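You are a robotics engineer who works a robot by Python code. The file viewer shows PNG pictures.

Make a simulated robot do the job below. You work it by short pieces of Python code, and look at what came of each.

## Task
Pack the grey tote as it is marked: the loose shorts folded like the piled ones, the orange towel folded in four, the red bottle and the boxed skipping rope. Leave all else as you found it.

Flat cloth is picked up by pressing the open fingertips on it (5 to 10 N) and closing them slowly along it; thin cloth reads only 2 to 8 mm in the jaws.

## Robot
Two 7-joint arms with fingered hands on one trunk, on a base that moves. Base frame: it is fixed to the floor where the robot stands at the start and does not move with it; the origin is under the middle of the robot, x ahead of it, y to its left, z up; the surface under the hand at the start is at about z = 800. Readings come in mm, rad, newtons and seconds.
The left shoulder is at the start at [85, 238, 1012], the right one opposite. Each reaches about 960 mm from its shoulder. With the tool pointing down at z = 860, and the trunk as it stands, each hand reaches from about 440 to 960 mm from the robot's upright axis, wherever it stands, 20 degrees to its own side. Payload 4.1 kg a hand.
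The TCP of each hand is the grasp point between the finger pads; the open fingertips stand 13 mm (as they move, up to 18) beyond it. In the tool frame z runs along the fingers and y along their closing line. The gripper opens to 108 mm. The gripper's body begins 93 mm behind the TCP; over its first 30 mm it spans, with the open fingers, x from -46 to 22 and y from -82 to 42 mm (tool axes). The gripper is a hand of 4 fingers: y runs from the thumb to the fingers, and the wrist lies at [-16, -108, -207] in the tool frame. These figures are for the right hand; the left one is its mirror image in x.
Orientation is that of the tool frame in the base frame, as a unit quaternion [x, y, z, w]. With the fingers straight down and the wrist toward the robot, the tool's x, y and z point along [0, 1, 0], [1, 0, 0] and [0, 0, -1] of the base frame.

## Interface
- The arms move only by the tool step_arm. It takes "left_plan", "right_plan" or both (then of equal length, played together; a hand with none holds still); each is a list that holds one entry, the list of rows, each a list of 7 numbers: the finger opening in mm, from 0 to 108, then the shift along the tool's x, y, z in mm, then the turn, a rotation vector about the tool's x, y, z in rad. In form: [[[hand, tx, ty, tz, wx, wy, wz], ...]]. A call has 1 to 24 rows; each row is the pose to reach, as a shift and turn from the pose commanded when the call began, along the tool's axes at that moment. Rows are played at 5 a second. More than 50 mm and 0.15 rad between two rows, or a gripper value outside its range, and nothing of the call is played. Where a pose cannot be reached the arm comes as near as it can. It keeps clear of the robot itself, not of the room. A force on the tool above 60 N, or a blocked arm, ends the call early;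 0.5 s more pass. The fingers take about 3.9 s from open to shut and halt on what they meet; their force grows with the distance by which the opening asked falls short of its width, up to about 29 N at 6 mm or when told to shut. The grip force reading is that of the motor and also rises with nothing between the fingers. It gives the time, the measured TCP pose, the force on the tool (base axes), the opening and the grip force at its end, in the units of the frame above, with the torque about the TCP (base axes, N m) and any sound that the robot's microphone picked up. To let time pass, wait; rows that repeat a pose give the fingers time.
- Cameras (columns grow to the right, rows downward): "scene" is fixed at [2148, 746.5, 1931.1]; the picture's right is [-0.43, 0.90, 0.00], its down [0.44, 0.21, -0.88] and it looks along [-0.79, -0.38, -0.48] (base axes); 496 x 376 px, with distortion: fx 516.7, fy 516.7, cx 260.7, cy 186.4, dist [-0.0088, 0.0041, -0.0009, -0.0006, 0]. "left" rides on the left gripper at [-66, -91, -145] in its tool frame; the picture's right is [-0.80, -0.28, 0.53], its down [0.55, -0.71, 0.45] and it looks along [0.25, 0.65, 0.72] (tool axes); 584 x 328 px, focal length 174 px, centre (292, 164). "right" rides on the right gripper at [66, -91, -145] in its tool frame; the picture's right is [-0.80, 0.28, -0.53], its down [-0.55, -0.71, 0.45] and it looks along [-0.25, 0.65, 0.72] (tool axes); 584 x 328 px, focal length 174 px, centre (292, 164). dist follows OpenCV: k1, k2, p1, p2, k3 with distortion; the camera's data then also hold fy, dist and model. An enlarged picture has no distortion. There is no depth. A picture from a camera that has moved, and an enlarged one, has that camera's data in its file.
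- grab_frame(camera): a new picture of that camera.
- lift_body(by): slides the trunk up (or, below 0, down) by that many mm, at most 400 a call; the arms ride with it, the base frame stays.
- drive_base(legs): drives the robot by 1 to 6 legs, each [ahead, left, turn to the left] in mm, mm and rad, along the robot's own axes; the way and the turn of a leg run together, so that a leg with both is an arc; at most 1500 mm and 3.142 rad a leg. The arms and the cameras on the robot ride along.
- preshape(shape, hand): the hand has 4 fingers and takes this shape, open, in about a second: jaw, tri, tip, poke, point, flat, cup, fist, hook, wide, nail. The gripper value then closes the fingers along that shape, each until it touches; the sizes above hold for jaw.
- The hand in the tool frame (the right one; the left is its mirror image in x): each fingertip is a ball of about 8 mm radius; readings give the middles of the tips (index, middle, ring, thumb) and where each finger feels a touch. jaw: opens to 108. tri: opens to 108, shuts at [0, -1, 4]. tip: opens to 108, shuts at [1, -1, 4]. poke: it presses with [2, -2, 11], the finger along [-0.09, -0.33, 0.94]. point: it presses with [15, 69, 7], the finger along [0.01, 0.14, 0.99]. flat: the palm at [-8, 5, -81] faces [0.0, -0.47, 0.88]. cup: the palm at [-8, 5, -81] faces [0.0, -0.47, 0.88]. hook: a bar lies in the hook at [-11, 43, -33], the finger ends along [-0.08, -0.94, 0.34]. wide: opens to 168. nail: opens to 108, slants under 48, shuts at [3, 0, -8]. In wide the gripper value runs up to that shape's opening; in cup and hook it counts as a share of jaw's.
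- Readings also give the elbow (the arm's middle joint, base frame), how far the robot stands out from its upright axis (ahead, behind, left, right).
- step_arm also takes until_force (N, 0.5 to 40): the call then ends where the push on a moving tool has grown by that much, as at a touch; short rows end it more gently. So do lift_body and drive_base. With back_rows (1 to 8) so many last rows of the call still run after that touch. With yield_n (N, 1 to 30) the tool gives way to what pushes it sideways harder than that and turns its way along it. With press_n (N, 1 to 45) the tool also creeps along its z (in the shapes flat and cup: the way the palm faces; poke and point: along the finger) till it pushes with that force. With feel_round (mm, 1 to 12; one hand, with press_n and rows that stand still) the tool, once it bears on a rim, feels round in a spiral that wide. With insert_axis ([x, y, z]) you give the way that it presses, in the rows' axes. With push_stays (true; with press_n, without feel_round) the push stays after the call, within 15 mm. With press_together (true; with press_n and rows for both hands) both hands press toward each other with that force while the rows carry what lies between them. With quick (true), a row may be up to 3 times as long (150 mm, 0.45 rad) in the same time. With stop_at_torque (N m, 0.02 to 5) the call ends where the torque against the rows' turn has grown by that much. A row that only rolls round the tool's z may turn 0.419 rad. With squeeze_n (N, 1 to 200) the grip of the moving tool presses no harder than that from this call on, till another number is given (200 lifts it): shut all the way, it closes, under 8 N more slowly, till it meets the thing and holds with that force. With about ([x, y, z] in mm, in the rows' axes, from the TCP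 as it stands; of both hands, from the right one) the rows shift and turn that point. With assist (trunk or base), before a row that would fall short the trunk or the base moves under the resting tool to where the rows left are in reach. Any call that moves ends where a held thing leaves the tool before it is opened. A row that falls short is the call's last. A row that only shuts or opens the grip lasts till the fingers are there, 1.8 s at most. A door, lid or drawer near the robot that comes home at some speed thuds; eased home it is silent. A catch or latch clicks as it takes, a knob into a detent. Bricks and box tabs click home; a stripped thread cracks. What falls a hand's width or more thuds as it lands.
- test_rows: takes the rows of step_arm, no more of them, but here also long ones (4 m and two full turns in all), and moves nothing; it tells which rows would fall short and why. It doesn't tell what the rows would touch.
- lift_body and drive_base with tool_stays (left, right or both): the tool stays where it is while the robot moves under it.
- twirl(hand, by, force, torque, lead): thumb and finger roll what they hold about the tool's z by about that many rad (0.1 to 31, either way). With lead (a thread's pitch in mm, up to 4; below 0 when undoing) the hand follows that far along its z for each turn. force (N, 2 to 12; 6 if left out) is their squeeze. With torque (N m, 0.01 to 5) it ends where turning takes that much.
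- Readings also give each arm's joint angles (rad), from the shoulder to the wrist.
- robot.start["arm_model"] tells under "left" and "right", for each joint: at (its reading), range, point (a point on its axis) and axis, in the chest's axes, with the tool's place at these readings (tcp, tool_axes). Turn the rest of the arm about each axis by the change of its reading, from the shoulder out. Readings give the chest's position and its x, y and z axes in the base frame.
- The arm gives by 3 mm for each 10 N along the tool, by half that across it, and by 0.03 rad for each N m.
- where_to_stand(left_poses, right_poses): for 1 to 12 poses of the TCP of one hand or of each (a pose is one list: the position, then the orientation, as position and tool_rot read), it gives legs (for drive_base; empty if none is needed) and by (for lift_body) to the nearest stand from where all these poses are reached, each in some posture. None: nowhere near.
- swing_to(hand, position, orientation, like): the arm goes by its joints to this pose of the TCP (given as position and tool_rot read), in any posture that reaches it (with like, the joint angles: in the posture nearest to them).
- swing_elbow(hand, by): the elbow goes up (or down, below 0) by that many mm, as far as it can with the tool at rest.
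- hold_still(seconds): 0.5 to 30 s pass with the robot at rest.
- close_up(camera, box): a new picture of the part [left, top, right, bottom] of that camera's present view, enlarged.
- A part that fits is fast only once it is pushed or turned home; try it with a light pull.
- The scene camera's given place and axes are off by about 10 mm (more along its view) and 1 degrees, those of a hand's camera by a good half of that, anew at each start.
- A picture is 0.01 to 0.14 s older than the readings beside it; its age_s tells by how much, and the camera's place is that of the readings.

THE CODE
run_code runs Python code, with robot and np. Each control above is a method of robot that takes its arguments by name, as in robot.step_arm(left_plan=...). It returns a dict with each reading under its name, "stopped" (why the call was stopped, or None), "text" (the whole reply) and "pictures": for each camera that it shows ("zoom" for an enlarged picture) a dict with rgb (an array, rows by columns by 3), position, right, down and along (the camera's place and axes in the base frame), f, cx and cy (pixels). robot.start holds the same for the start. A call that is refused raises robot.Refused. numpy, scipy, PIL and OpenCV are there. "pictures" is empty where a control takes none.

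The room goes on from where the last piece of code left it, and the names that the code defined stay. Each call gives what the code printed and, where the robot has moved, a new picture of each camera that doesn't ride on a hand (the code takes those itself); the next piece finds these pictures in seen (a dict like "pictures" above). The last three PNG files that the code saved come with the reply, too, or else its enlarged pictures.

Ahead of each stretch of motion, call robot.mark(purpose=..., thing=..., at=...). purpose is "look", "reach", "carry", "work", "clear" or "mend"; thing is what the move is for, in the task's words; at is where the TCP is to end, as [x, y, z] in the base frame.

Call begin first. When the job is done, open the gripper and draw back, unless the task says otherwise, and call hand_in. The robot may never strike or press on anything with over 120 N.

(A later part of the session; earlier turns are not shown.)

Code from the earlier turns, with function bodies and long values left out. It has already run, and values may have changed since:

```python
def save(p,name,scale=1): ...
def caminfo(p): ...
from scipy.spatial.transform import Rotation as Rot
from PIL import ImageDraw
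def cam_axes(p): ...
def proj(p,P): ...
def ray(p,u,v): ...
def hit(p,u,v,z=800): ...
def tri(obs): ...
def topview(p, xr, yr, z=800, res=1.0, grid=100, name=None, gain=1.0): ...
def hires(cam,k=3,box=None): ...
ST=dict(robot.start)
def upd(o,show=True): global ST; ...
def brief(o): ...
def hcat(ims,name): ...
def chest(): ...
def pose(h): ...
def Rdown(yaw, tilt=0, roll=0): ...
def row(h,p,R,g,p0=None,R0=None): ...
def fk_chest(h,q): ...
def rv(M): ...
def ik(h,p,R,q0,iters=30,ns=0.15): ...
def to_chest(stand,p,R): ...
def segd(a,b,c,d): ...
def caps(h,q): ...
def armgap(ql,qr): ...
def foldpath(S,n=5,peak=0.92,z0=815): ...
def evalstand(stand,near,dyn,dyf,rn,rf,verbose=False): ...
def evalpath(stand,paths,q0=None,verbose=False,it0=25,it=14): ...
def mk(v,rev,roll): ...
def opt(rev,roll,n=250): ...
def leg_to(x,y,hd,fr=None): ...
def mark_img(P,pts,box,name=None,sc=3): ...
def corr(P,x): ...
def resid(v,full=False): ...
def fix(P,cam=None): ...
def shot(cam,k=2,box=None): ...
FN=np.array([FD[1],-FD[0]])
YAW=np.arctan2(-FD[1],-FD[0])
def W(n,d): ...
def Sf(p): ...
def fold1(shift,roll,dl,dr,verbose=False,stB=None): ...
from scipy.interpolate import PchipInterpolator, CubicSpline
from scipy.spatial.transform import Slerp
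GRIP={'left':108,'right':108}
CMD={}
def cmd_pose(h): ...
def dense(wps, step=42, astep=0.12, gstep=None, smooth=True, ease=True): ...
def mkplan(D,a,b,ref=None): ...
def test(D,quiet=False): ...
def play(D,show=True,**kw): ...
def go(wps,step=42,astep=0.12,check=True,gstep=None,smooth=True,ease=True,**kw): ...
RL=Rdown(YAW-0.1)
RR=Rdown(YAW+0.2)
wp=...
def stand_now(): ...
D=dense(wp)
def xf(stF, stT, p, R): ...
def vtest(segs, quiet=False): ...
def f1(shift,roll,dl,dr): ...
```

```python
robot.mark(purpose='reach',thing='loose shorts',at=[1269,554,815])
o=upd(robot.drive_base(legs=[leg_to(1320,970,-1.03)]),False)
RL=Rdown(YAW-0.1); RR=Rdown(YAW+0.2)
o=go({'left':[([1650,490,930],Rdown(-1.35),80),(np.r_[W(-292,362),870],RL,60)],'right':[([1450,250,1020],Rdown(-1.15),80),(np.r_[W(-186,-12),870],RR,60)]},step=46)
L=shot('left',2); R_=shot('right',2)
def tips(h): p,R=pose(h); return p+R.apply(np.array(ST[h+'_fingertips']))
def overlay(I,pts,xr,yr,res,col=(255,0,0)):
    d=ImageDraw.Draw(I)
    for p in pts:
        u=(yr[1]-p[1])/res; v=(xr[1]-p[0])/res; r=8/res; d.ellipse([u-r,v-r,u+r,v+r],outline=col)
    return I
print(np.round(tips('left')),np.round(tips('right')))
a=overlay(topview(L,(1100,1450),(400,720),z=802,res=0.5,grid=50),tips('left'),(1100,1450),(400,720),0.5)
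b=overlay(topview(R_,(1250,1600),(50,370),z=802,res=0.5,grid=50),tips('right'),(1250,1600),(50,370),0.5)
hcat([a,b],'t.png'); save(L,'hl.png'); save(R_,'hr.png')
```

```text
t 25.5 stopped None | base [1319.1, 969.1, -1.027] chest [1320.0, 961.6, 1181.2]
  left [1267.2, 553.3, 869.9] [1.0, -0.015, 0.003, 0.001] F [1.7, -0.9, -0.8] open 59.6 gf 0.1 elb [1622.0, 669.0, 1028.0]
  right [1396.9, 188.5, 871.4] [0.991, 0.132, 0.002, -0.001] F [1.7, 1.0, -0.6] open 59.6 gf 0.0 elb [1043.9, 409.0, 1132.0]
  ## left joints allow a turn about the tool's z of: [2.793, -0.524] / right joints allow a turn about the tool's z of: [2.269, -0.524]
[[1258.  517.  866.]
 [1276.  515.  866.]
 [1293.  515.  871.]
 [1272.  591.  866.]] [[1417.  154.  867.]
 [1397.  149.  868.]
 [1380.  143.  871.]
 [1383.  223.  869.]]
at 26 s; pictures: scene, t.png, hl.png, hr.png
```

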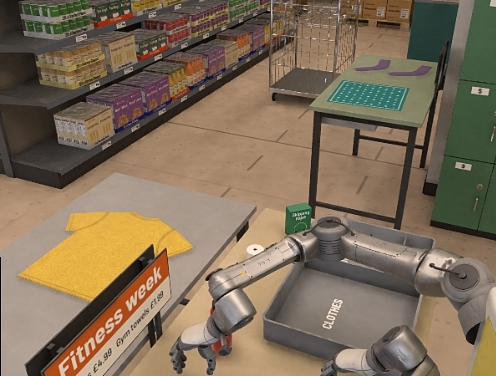

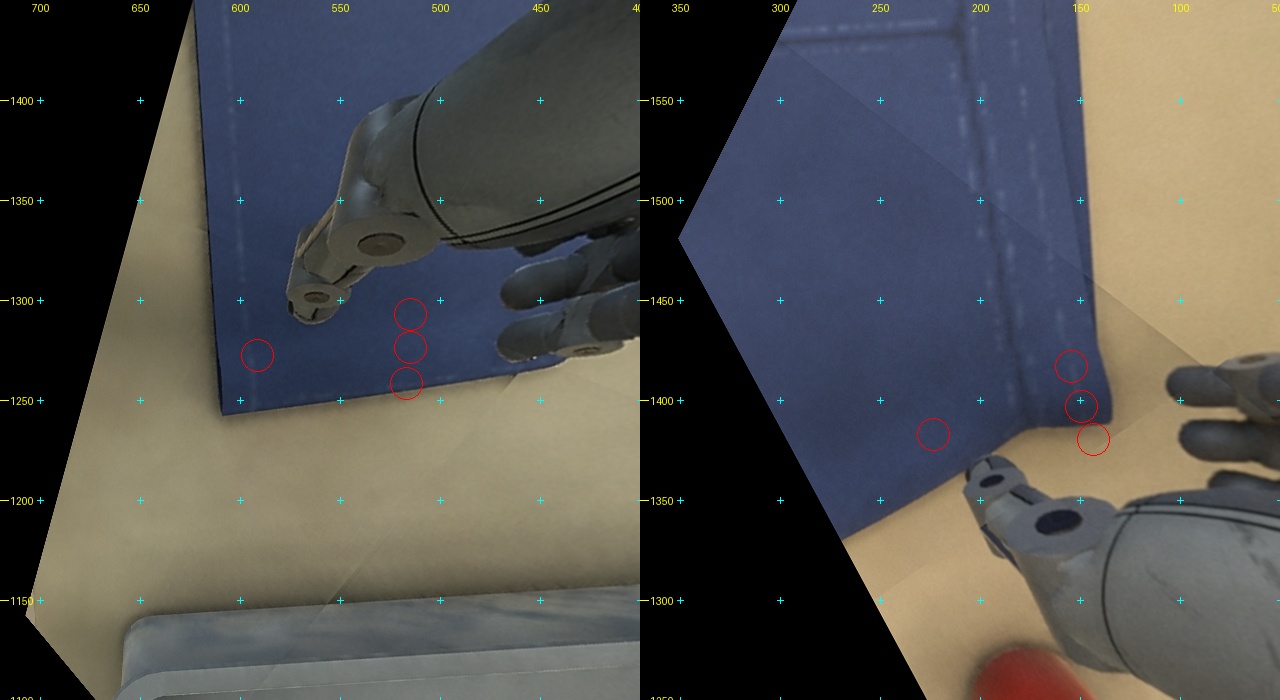

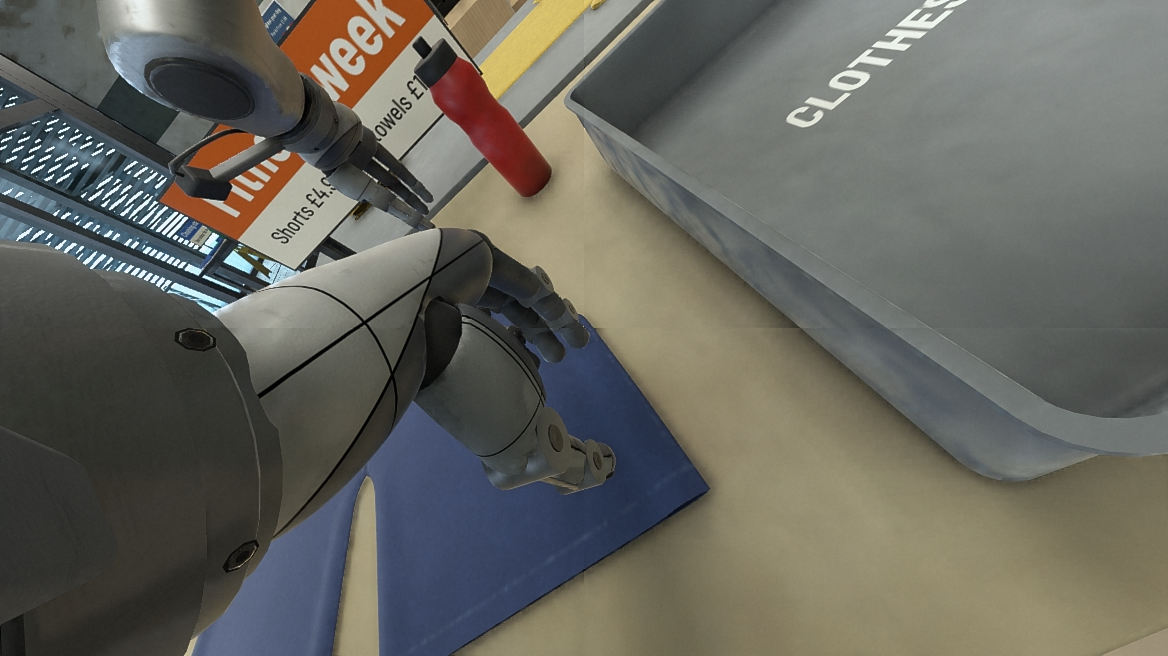

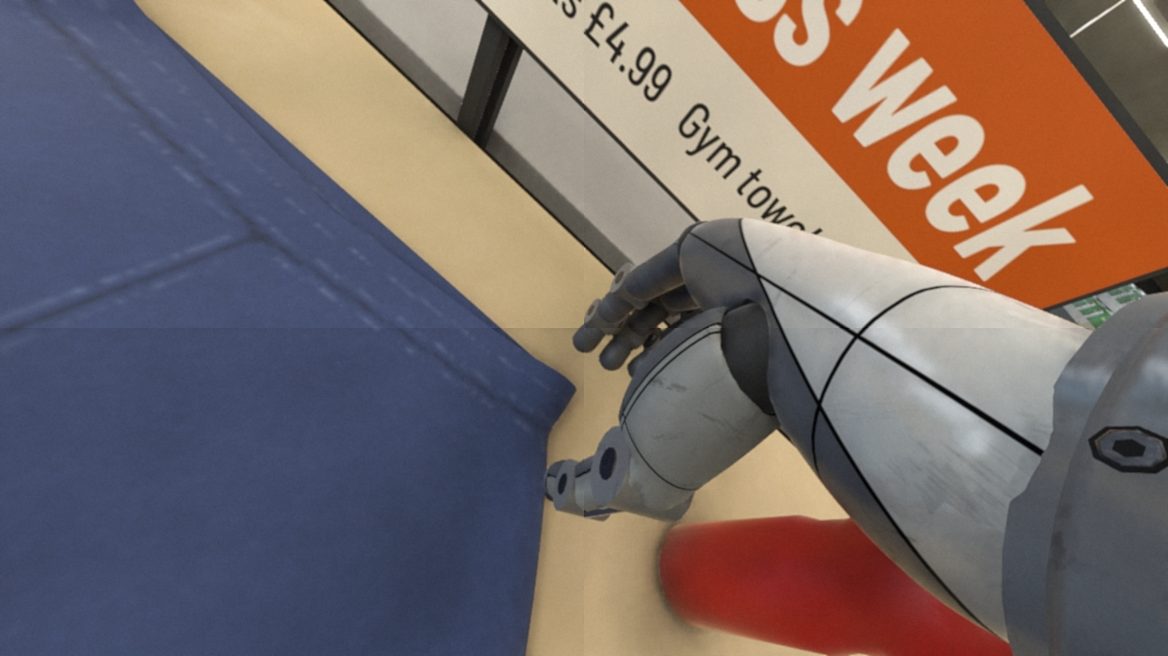

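```python
def pinch(bias,g0=None,press=7,nstill=5,dg=4.5,nhold=3,**kw):
    # bias: {hand: share of the closing travel by which the tool shifts along its y (+1: fingers stay, -1: thumb stays)}
    g0=g0 or max(GRIP[h] for h in bias); n=int(np.ceil(g0/dg)); plans={}
    for h,b in bias.items():
        G=GRIP[h]; gs=[G]*nstill+list(np.linspace(G,0,n+1)[1:])+[0]*nhold
        plans[h+'_plan']=[[[float(g),0,float(b*(G-max(g,6))/2),0,0,0,0] for g in gs]]
    o=upd(robot.step_arm(press_n=press,**plans,**kw))
    for h in bias: GRIP[h]=0; CMD.pop(h,None)
    return o
o=go({'left':[([1270,553,820],RL,60)],'right':[([1400,193,821],RR,60)]},step=20)
robot.mark(purpose='work',thing='loose shorts',at=[1270,526,814])
o=pinch({'left':1,'right':-1})
L=shot('left',2); R_=shot('right',2); save(L,'hl.png'); save(R_,'hr.png')
print(np.round(tips('left')),np.round(tips('right')))
```

```text
t 26.7 stopped None | base [1319.1, 969.1, -1.027] chest [1320.2, 961.4, 1180.8]
  left [1268.8, 552.0, 820.1] [1.0, -0.015, 0.003, 0.0] F [1.5, 0.9, 0.6] open 59.6 gf 0.0 elb [1627.0, 661.0, 1047.0]
  right [1398.0, 193.4, 821.4] [0.991, 0.132, 0.002, -0.001] F [2.9, 1.8, 1.6] open 59.6 gf 0.0 elb [1049.0, 412.0, 1107.0]
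  ## left joints allow a turn about the tool's z of: [1.396, -0.698] / right joints allow a turn about the tool's z of: [2.269, -0.524]
t 31.6 stopped None | base [1319.0, 969.1, -1.027] chest [1319.6, 963.3, 1180.9]
  left [1266.2, 524.8, 813.8] [1.0, -0.015, 0.001, 0.004] F [-1.7, 0.2, 8.6] open 6.7 gf 29.3 elb [1624.0, 661.0, 1047.0]
  right [1391.0, 219.6, 814.9] [0.991, 0.132, 0.003, 0.001] F [0.9, 0.0, 7.4] open 4.8 gf 28.8 elb [1036.0, 417.0, 1105.0]
  ## left joints allow a turn about the tool's z of: [1.396, -0.524] / right joints allow a turn about the tool's z of: [2.793, -0.524]
[[1264.  510.  810.]
 [1277.  517.  811.]
 [1294.  517.  814.]
 [1263.  523.  815.]] [[1398.  207.  810.]
 [1382.  213.  814.]
 [1367.  205.  815.]
 [1396.  215.  818.]]
at 32 s; pictures: scene, hl.png, hr.png
```

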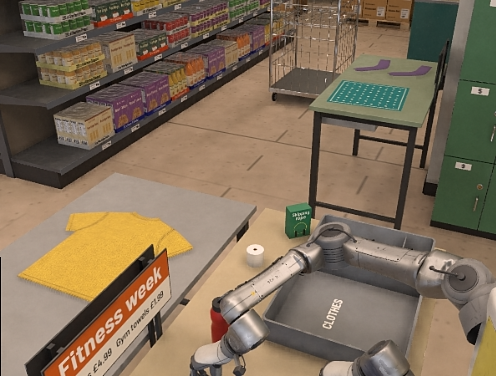

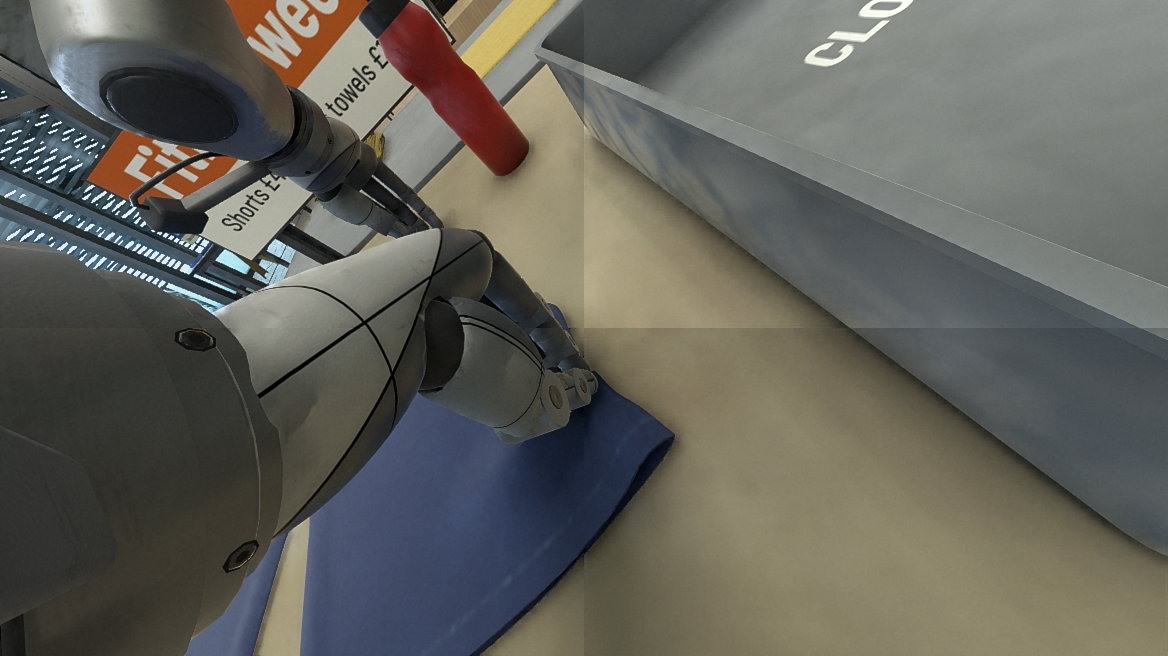

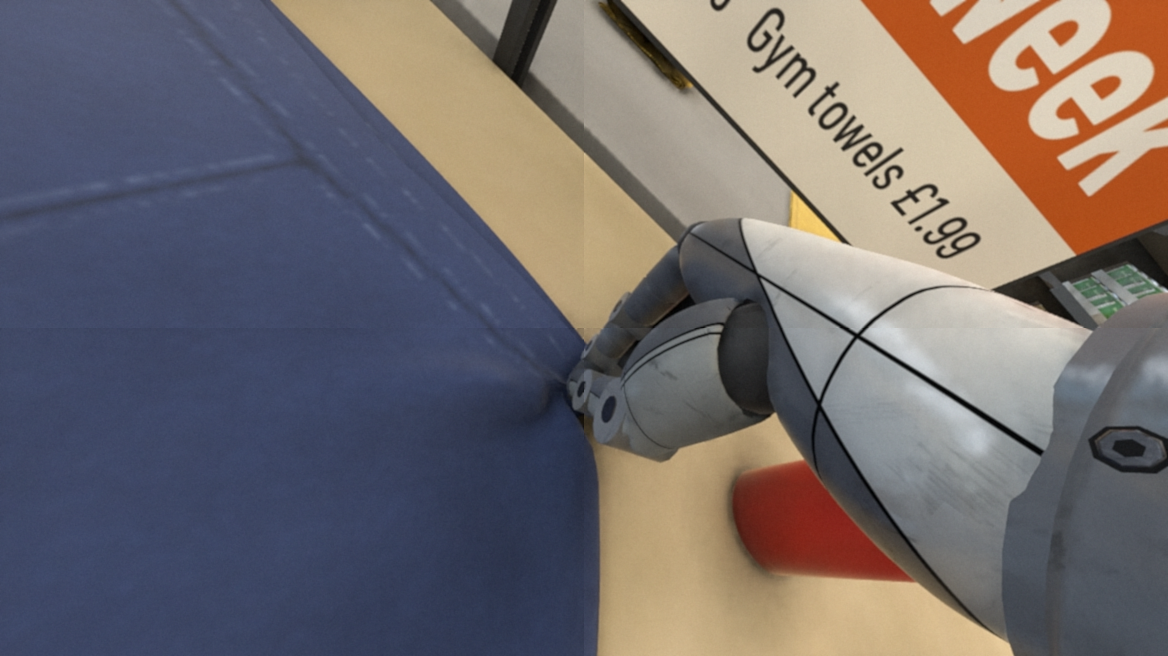

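```python
def zoom(cam,box,name=None,sc=2):
    z=fix(robot.close_up(camera=cam,box=[float(b) for b in box])['pictures']['zoom'],cam)
    if name: save(z,name,sc)
    return z
zoom('left',[240,140,360,240],'z1.png'); zoom('right',[230,140,350,240],'z2.png')
print(hit(L,675,436,803), hit(L,600,375,803))
```

```text
[1233.49658973  566.60070869  803.        ] [1255.21070962  515.19675718  803.        ]
at 32 s; pictures: z1.png, z2.png
```

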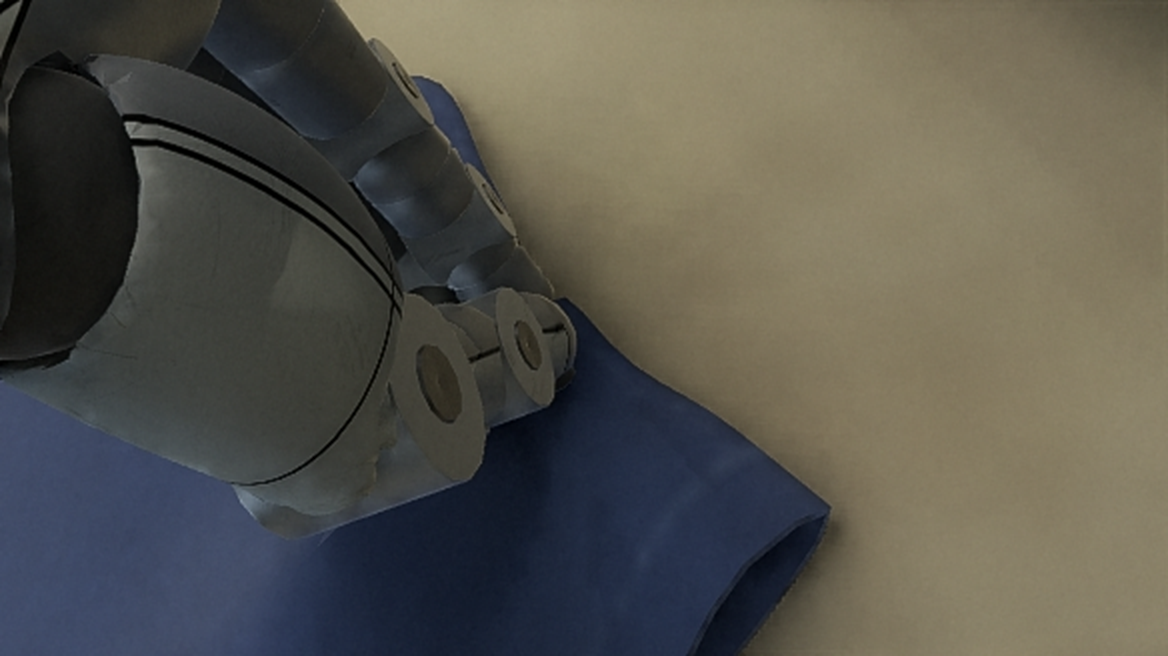

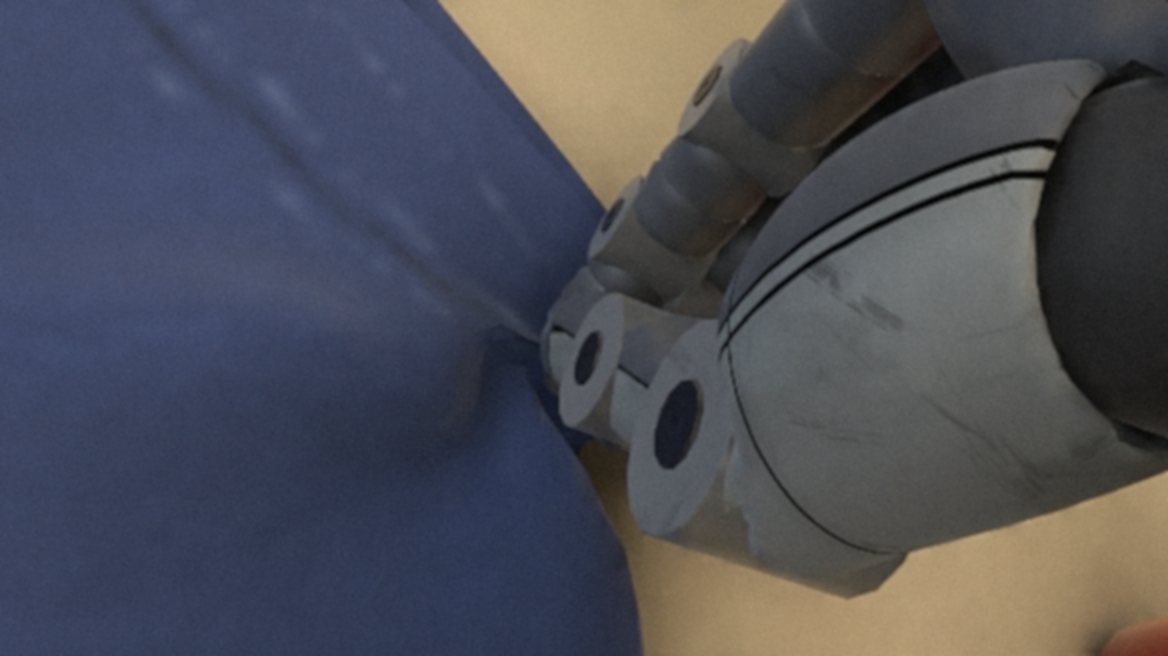

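```python
SL=Sf(pose('left')[0]); SR=Sf(pose('right')[0]); print(SL,SR)
ROLL=0.65
RLf=lambda f:Rdown(YAW-0.1,0,-ROLL*f); RRf=lambda f:Rdown(YAW+0.2,0,-ROLL*f)
robot.mark(purpose='work',thing='loose shorts',at=[*W(-100,SL[1]),1060])
o=go({'left':[(np.r_[W(SL[0]+5,SL[1]-2),840],RLf(0.02),0),(np.r_[W(SL[0]+25,SL[1]-5),895],RLf(0.08),0)],'right':[(np.r_[W(SR[0]+3,SR[1]+1),832],RRf(0.02),0),(np.r_[W(SR[0]+16,SR[1]+3),868],RRf(0.08),0)]},step=[12,22])
L=shot('left',2); R_=shot('right',2); save(L,'hl.png'); save(R_,'hr.png')
```

```text
[-296.67515053  332.90319172] [-192.09053879   20.19863629]
t 33.1 stopped stopped in row 6 (left hand): the held thing left the tool; the commanded pose is now the measured one | base [1319.1, 969.1, -1.027] chest [1320.8, 961.7, 1180.9]
  left [1290.8, 522.1, 886.1] [1.0, -0.02, -0.024, -0.002] F [0.2, -0.3, -1.6] open 0.0 gf 29.8 elb [1660.0, 644.0, 1124.0]
  right [1405.3, 223.6, 860.9] [0.991, 0.133, -0.026, 0.002] F [0.8, 0.7, -0.9] open 4.8 gf 28.8 elb [1051.0, 407.0, 1128.0]
  ## left joints allow a turn about the tool's z of: [1.222, -0.873] / right joints allow a turn about the tool's z of: [2.967, -0.524] / stopped in row 6 (left hand): the held thing left the tool; the commanded pose is now the measured one
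at 33 s; pictures: scene, hl.png, hr.png
```

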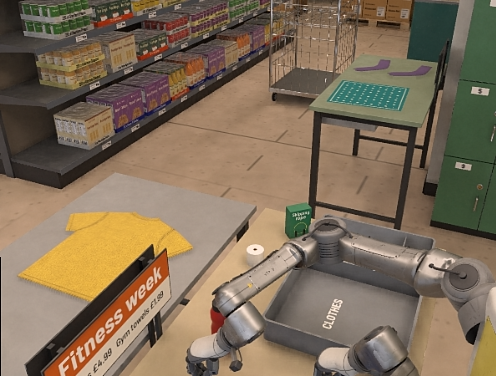

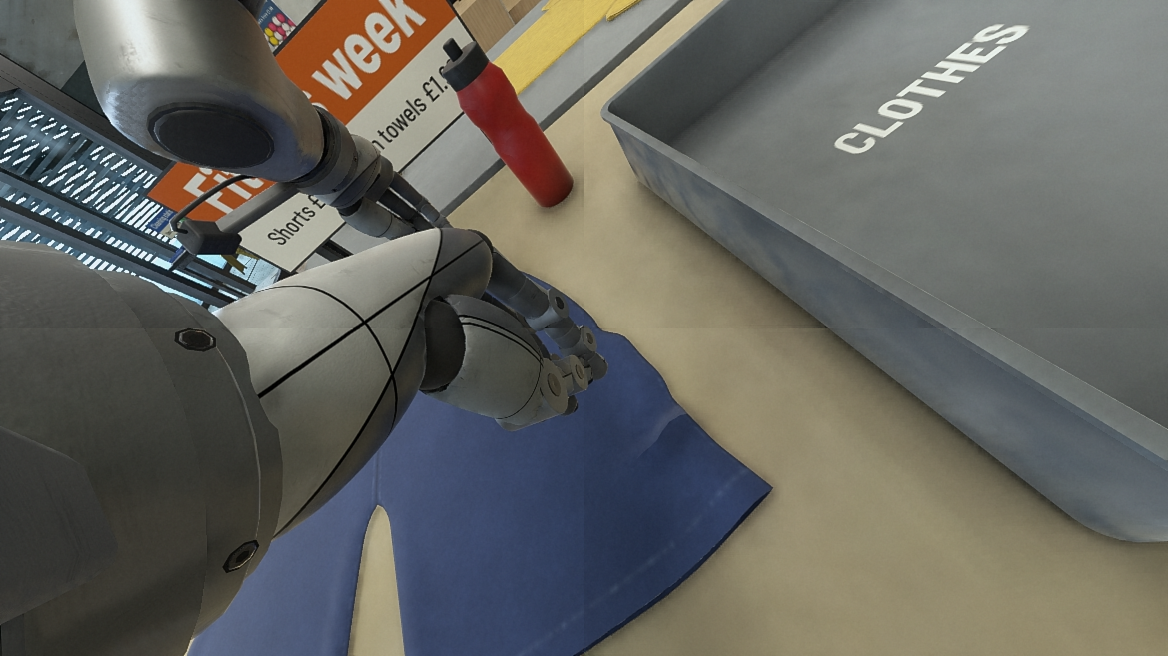

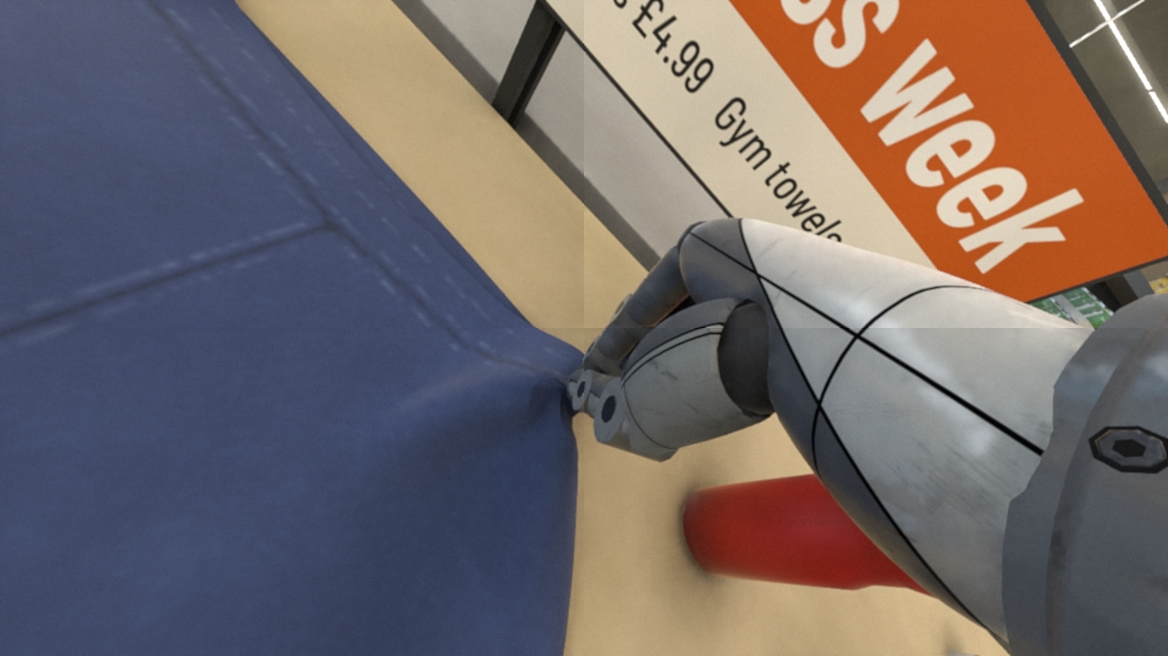

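```python
print(np.round(tips('left')),np.round(tips('right')),ST['left_fingertips'],ST['right_fingertips'])
print({k:v for k,v in o.items() if 'touch' in k or 'feel' in k})
a=topview(L,(1100,1650),(350,720),z=803,res=0.6,grid=50); b=topview(R_,(1250,1800),(50,420),z=803,res=0.6,grid=50)
hcat([a,b],'t.png')
zoom('left',[240,140,400,260],'z1.png')
```

```text
[[1281.  510.  880.]
 [1301.  523.  887.]
 [1318.  517.  885.]
 [1286.  512.  889.]] [[1411.  211.  857.]
 [1396.  218.  862.]
 [1381.  209.  862.]
 [1410.  219.  864.]] [[-9.5, 12.8, 6.2], [10.6, -1.6, -1.0], [27.8, 4.4, -0.3], [-4.7, 10.1, -3.0]] [[2.1, 14.0, 3.5], [-10.9, 3.3, -0.8], [-27.3, 8.1, -0.1], [3.5, 5.8, -3.1]]
{}
at 33 s; pictures: t.png, z1.png
```

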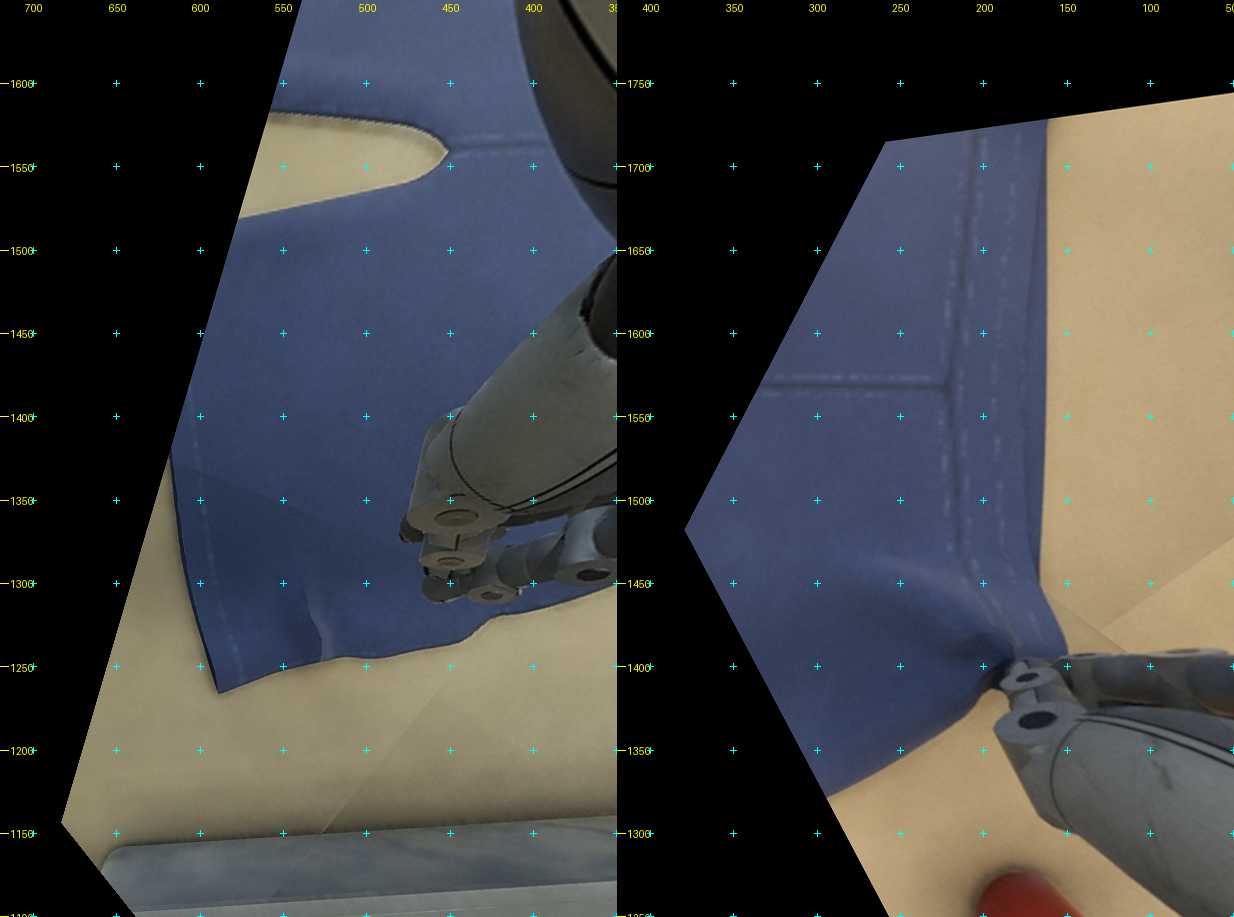

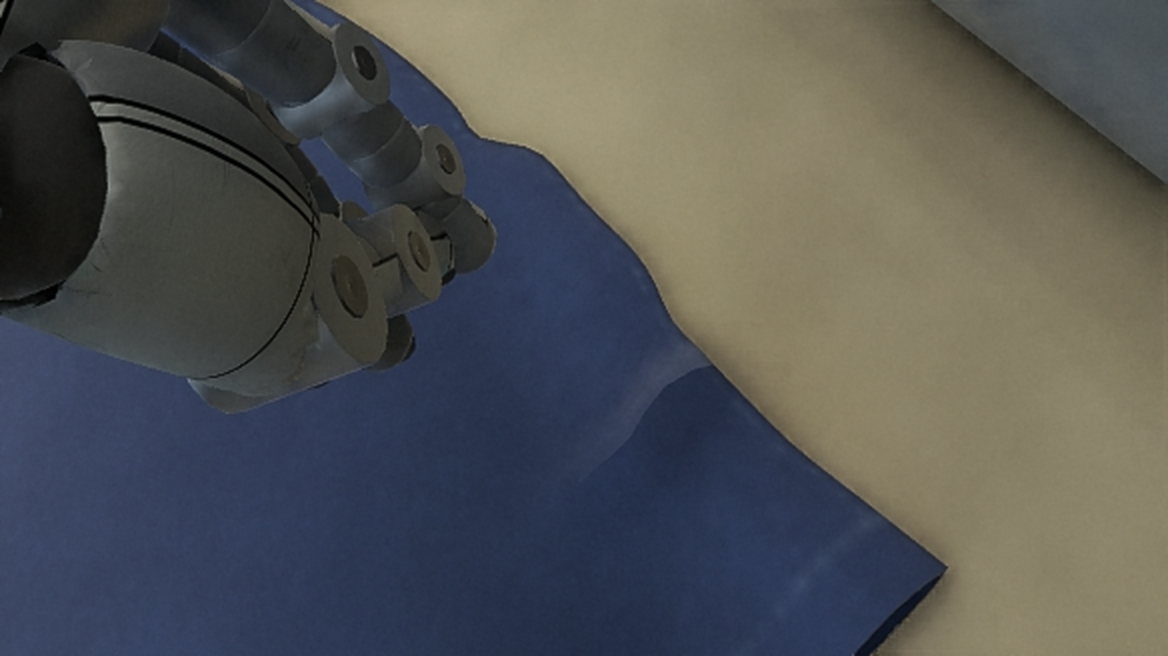

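```python
robot.mark(purpose='mend',thing='loose shorts',at=[1270,521,814])
DL=0.1
RL=Rdown(YAW+DL)
o=go({'left':[([1277,521,850],RL,75),([1270,521,821],RL,95)]},step=20,gstep=9)
print(ST['left_fingertips'],np.round(tips('left')))
def closerows(h,g1,b,nstill,dg=4,nhold=0,G=None):
    G=GRIP[h] if G is None else G; n=int(np.ceil((G-g1)/dg)); gs=[G]*nstill+list(np.linspace(G,g1,n+1)[1:])+[g1]*nhold
    return [[[float(g),0,float(b*(G-max(g,6))/2),0,0,0,0] for g in gs]]
o=upd(robot.step_arm(left_plan=closerows('left',31,0.5,6),press_n=9)); GRIP['left']=31; CMD.pop('left',None)
print(ST['left_fingertips'],np.round(tips('left')))
L=shot('left',1); save(L,'hl.png',2); zoom('left',[230,130,390,260],'z1.png')
```

```text
t 36.2 stopped None | base [1319.1, 969.1, -1.027] chest [1320.0, 961.4, 1181.1]
  left [1269.9, 521.3, 821.3] [0.997, 0.081, 0.002, 0.0] F [-0.3, -0.1, 0.0] open 71.0 gf 0.1 elb [1602.0, 639.0, 1101.0]
  right [1405.4, 223.4, 860.4] [0.991, 0.133, -0.025, 0.002] F [1.2, 1.1, 0.0] open 4.8 gf 28.7 elb [1052.0, 407.0, 1128.0]
  ## left joints allow a turn about the tool's z of: [1.571, -0.349]
[[-8.9, 44.3, 4.0], [10.3, 44.0, 4.3], [28.1, 44.9, 0.0], [5.0, -44.0, 2.6]] [[1268.  476.  817.]
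 [1287.  480.  817.]
 [1305.  482.  821.]
 [1268.  566.  819.]]
t 41.4 stopped None | base [1319.1, 969.1, -1.027] chest [1320.2, 962.6, 1181.2]
  left [1271.6, 504.9, 814.2] [0.997, 0.081, 0.001, 0.001] F [-1.3, 0.8, 14.3] open 31.4 gf 0.0 elb [1602.0, 640.0, 1097.0]
  right [1405.4, 223.8, 860.5] [0.991, 0.133, -0.025, 0.002] F [2.0, 1.5, -0.3] open 4.8 gf 29.3 elb [1052.0, 407.0, 1128.0]
  ## left joints allow a turn about the tool's z of: [1.571, -0.349]
[[-8.5, 22.3, 4.8], [10.4, 23.7, 3.1], [28.3, 24.4, -0.5], [0.9, -27.6, 3.7]] [[1267.  482.  809.]
 [1286.  483.  811.]
 [1303.  485.  815.]
 [1268.  532.  810.]]
at 42 s; pictures: scene, hl.png, z1.png
```

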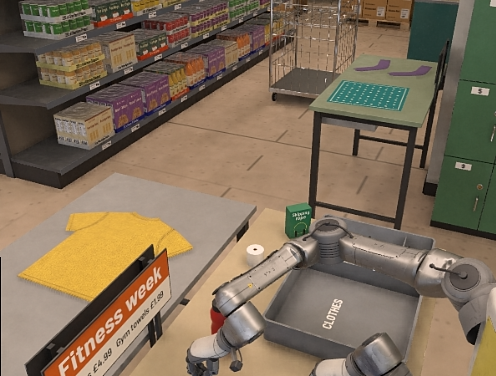

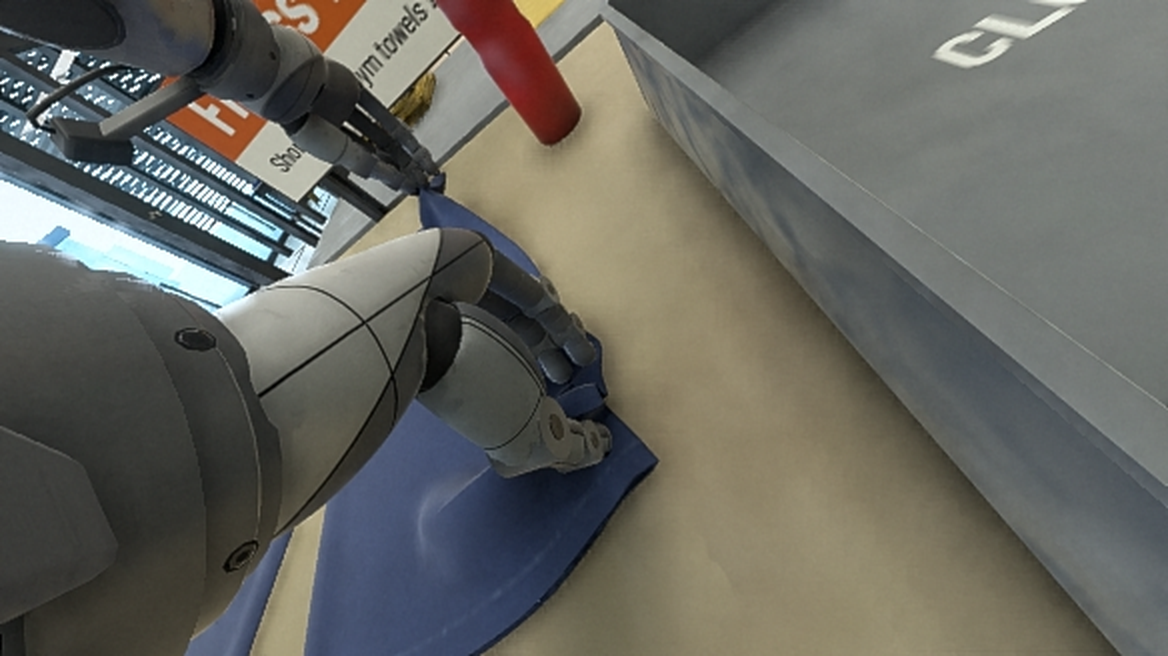

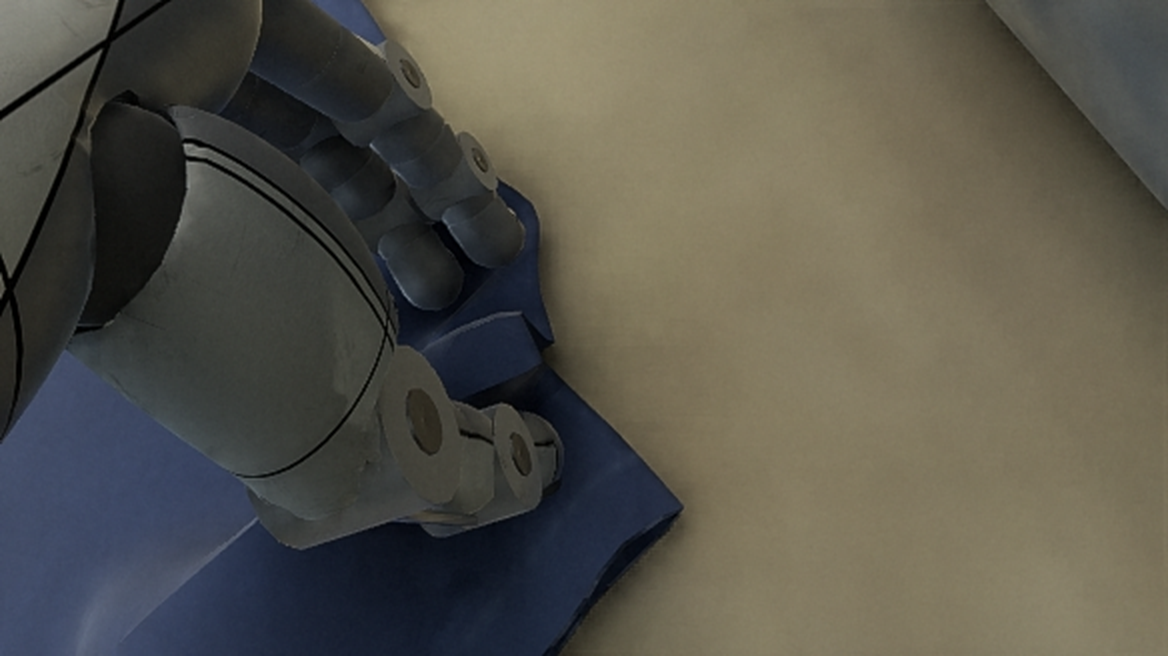

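```python
o=upd(robot.step_arm(left_plan=closerows('left',0,0.5,0,nhold=3),press_n=8,squeeze_n=16)); GRIP['left']=0; CMD.pop('left',None)
print(ST['left_fingertips'],np.round(tips('left')))
zoom('left',[230,130,390,260],'z1.png')
SL=Sf(pose('left')[0]); print(SL)
RLf=lambda f:Rdown(YAW+DL*(1-f),0,-ROLL*f)
robot.mark(purpose='work',thing='loose shorts',at=[*W(-100,SL[1]),1060])
o=go({'left':[(np.r_[W(SL[0]+5,SL[1]),840],RLf(0.02),0),(np.r_[W(SL[0]+25,SL[1]),895],RLf(0.08),0)]},step=[12,22])
print(ST['left_fingertips'])
L=shot('left',1); save(L,'hl.png',2)
```

```text
t 44.2 stopped None | base [1319.1, 969.1, -1.027] chest [1320.1, 962.3, 1181.1]
  left [1272.6, 499.2, 813.3] [0.997, 0.081, 0.001, 0.001] F [0.0, 1.4, 8.6] open 10.7 gf 15.6 elb [1603.0, 640.0, 1097.0]
  right [1405.3, 223.7, 860.7] [0.991, 0.133, -0.025, 0.002] F [1.3, 1.3, -0.7] open 4.8 gf 28.7 elb [1052.0, 407.0, 1128.0]
  ## left joints allow a turn about the tool's z of: [1.571, -0.349]
[[-8.4, 8.6, 2.7], [10.2, 11.2, 3.1], [28.1, 6.6, 1.2], [-1.7, -6.8, 1.0]] [[1266.  489.  811.]
 [1284.  490.  810.]
 [1301.  497.  812.]
 [1270.  506.  812.]]
[-291.96210635  306.93961695]
t 46.2 stopped None | base [1319.1, 969.1, -1.027] chest [1320.1, 961.2, 1180.9]
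  left [1298.7, 500.4, 890.6] [0.996, 0.081, -0.025, -0.001] F [-0.3, -0.7, -2.3] open 4.1 gf 15.6 elb [1647.0, 638.0, 1136.0]
  right [1405.1, 223.3, 860.4] [0.991, 0.133, -0.025, 0.002] F [1.3, 1.2, 0.4] open 4.8 gf 29.0 elb [1052.0, 407.0, 1128.0]
  ## left joints allow a turn about the tool's z of: [1.396, -0.873]
[[-9.3, 8.3, 3.7], [9.3, 9.9, 5.6], [27.1, 3.8, 1.5], [-0.8, -7.6, 2.0]]
at 46 s; pictures: scene, z1.png, hl.png
```

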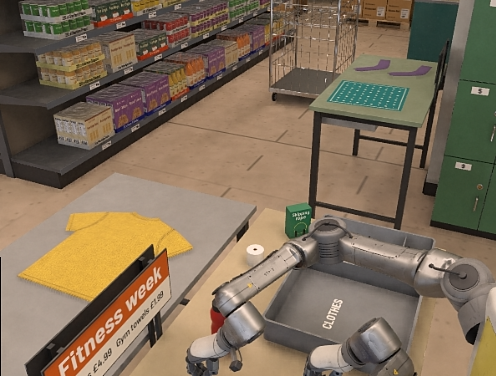

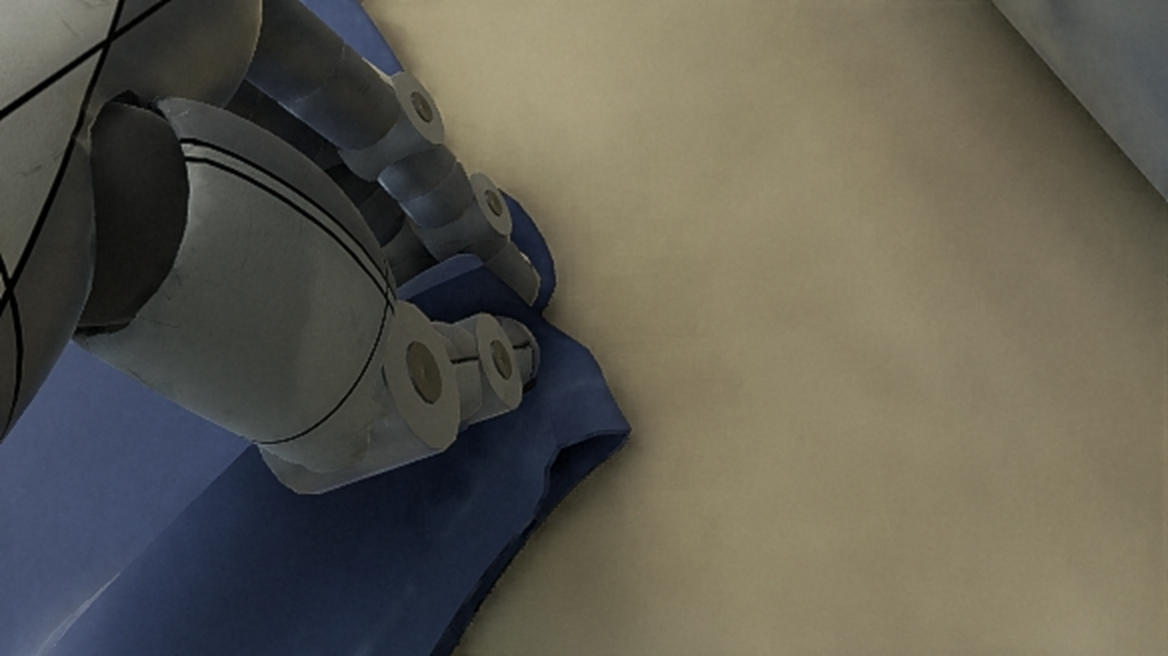

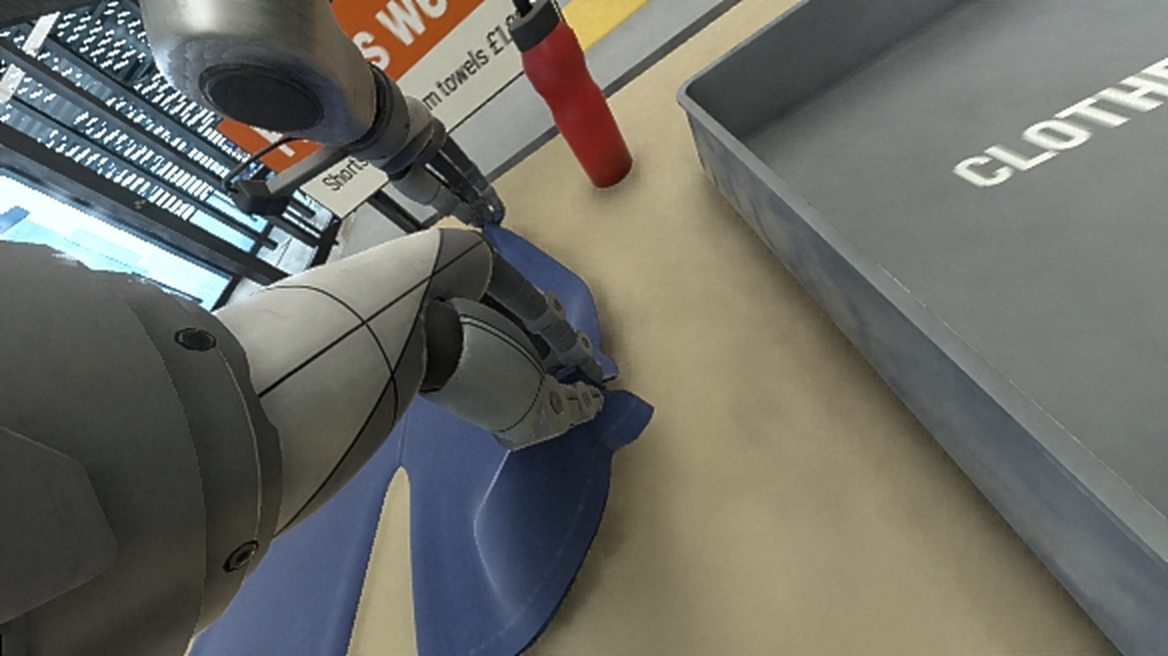

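```python
L=shot('left',2); R_=shot('right',2); save(R_,'hr.png')
a=topview(L,(1200,1900),(50,720),z=803,res=1,grid=50); b=topview(R_,(1200,1900),(50,720),z=803,res=1,grid=50)
hcat([a,b],'t.png')
```

```text
at 46 s; pictures: hr.png, t.png
```

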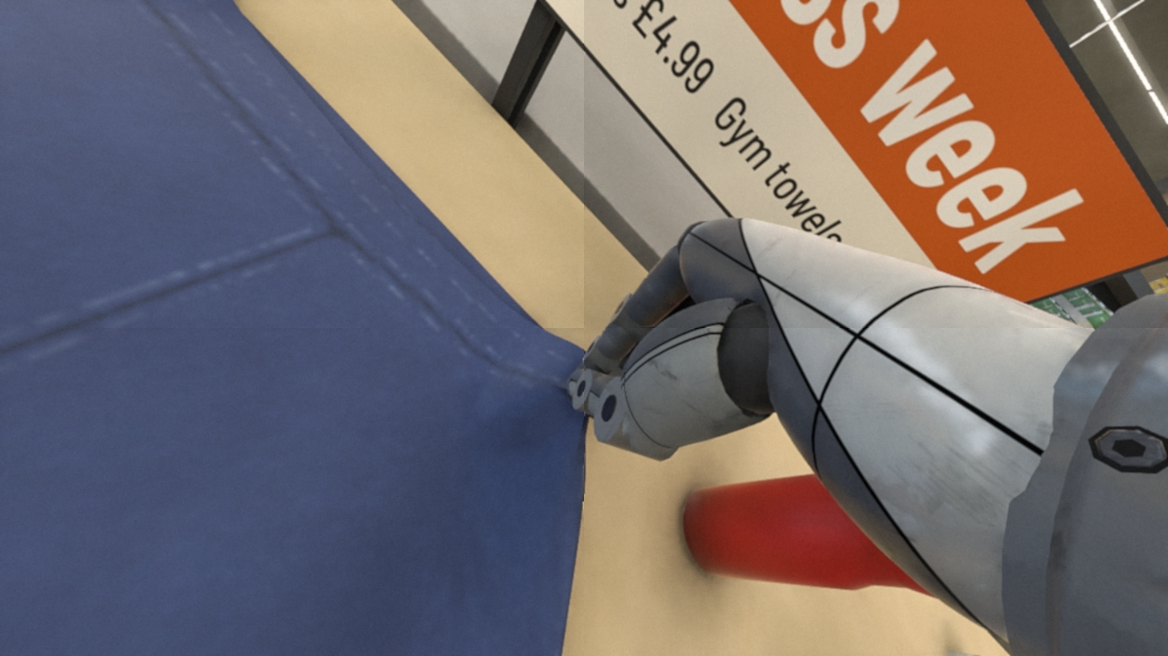

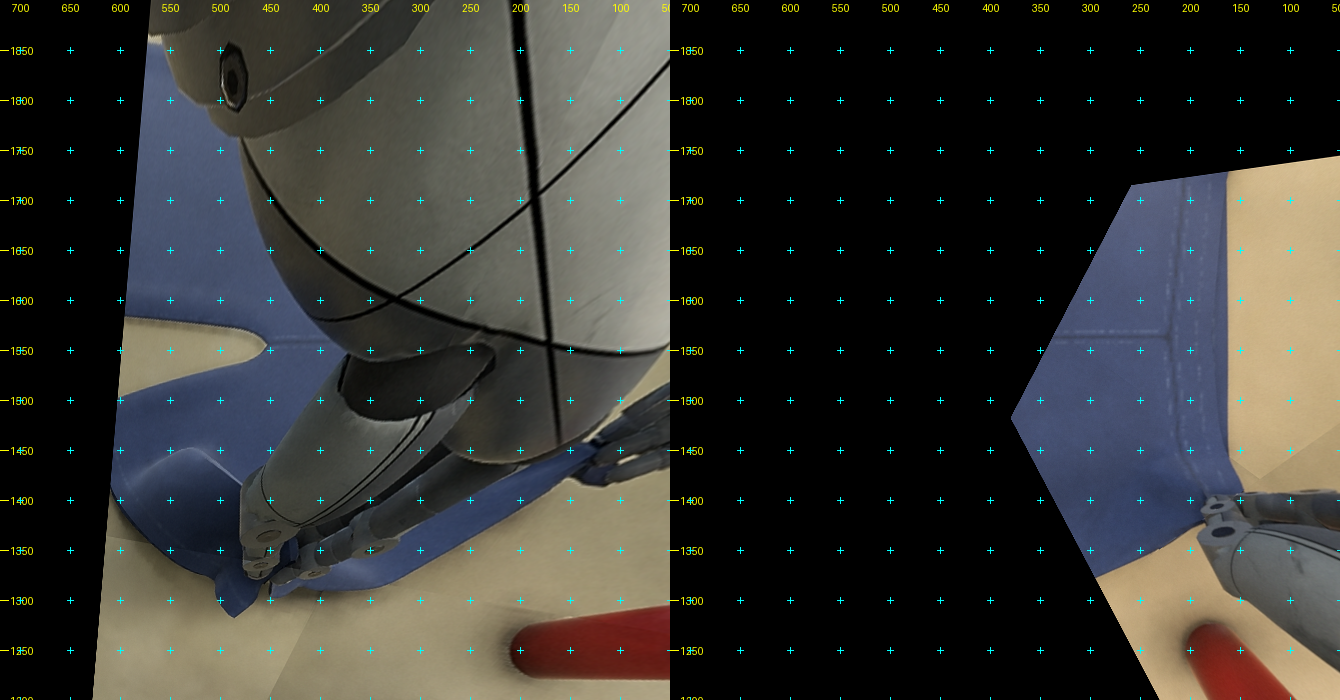

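```python
FL0=np.array([1562,220.]); FD=np.array([-0.025,1.]); FD/=np.linalg.norm(FD); FN=np.array([FD[1],-FD[0]])
SL=Sf(pose('left')[0]); SR=Sf(pose('right')[0]); print(SL,SR)
dL,dR=SL[1],SR[1]
A_={'left':[(np.r_[W(-175,dL-2),975],RLf(.22),0),(np.r_[W(-80,dL-4),1048],RLf(.4),0)],'right':[(np.r_[W(-120,dR),897],RRf(.22),0),(np.r_[W(-80,dR),938],RRf(.4),0)]}
B_={'left':[(np.r_[W(190,dL),945],RLf(.7),0),(np.r_[W(290,dL),838],RLf(1),0),(np.r_[W(330,dL+30),900],RLf(1),50)],
    'right':[(np.r_[W(135,dR),885],RRf(.7),0),(np.r_[W(190,dR),828],RRf(1),0),(np.r_[W(230,dR-30),900],RRf(1),50)]}
sA=stand_now(); sB=(sA[0]+160*FN[0],sA[1]+160*FN[1],sA[2],sA[3])
ok=vtest([(sA,A_),(sB,B_)])
if ok:
    robot.mark(purpose='work',thing='loose shorts',at=[*W(290,dL),838])
    o=go(A_,step=26)
    if not o['stopped']:
        o=upd(robot.drive_base(legs=[leg_to(*sB[:3])]))
    L=shot('left',1); R_=shot('right',2); save(L,'hl.png',2); save(R_,'hr.png')
    topview(R_,(1400,2000),(50,720),z=803,res=1,grid=50,name='t.png')
```

```text
[-256.2099469   286.89285999] [-156.76851749    7.22024403]
rows 16 : every row is in reach
t 48.9 stopped None | base [1319.1, 969.1, -1.027] chest [1322.1, 961.6, 1179.5]
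  left [1475.2, 501.2, 1047.8] [0.99, 0.061, -0.13, 0.009] F [-0.5, -1.3, -1.4] open 4.1 gf 15.7 elb [1847.0, 745.0, 1209.0]
  right [1482.6, 225.7, 938.2] [0.983, 0.13, -0.129, 0.016] F [1.6, 1.6, -0.5] open 4.8 gf 29.5 elb [1158.0, 385.0, 1166.0]
  ## left joints allow a turn about the tool's z of: [4.363, -1.396] / right joints allow a turn about the tool's z of: [1.92, -0.698]
t 51.2 stopped None | base [1478.1, 966.1, -1.028] chest [1481.1, 962.0, 1179.5]
  left [1636.2, 502.2, 1047.9] [0.99, 0.063, -0.129, 0.009] F [0.6, -0.2, -0.8] open 3.7 gf 16.0 elb [2007.0, 748.0, 1210.0]
  right [1644.0, 226.7, 938.5] [0.983, 0.133, -0.129, 0.017] F [2.5, 2.8, 0.4] open 4.8 gf 29.3 elb [1319.0, 385.0, 1166.0]
at 52 s; pictures: scene, hl.png, hr.png, t.png
```

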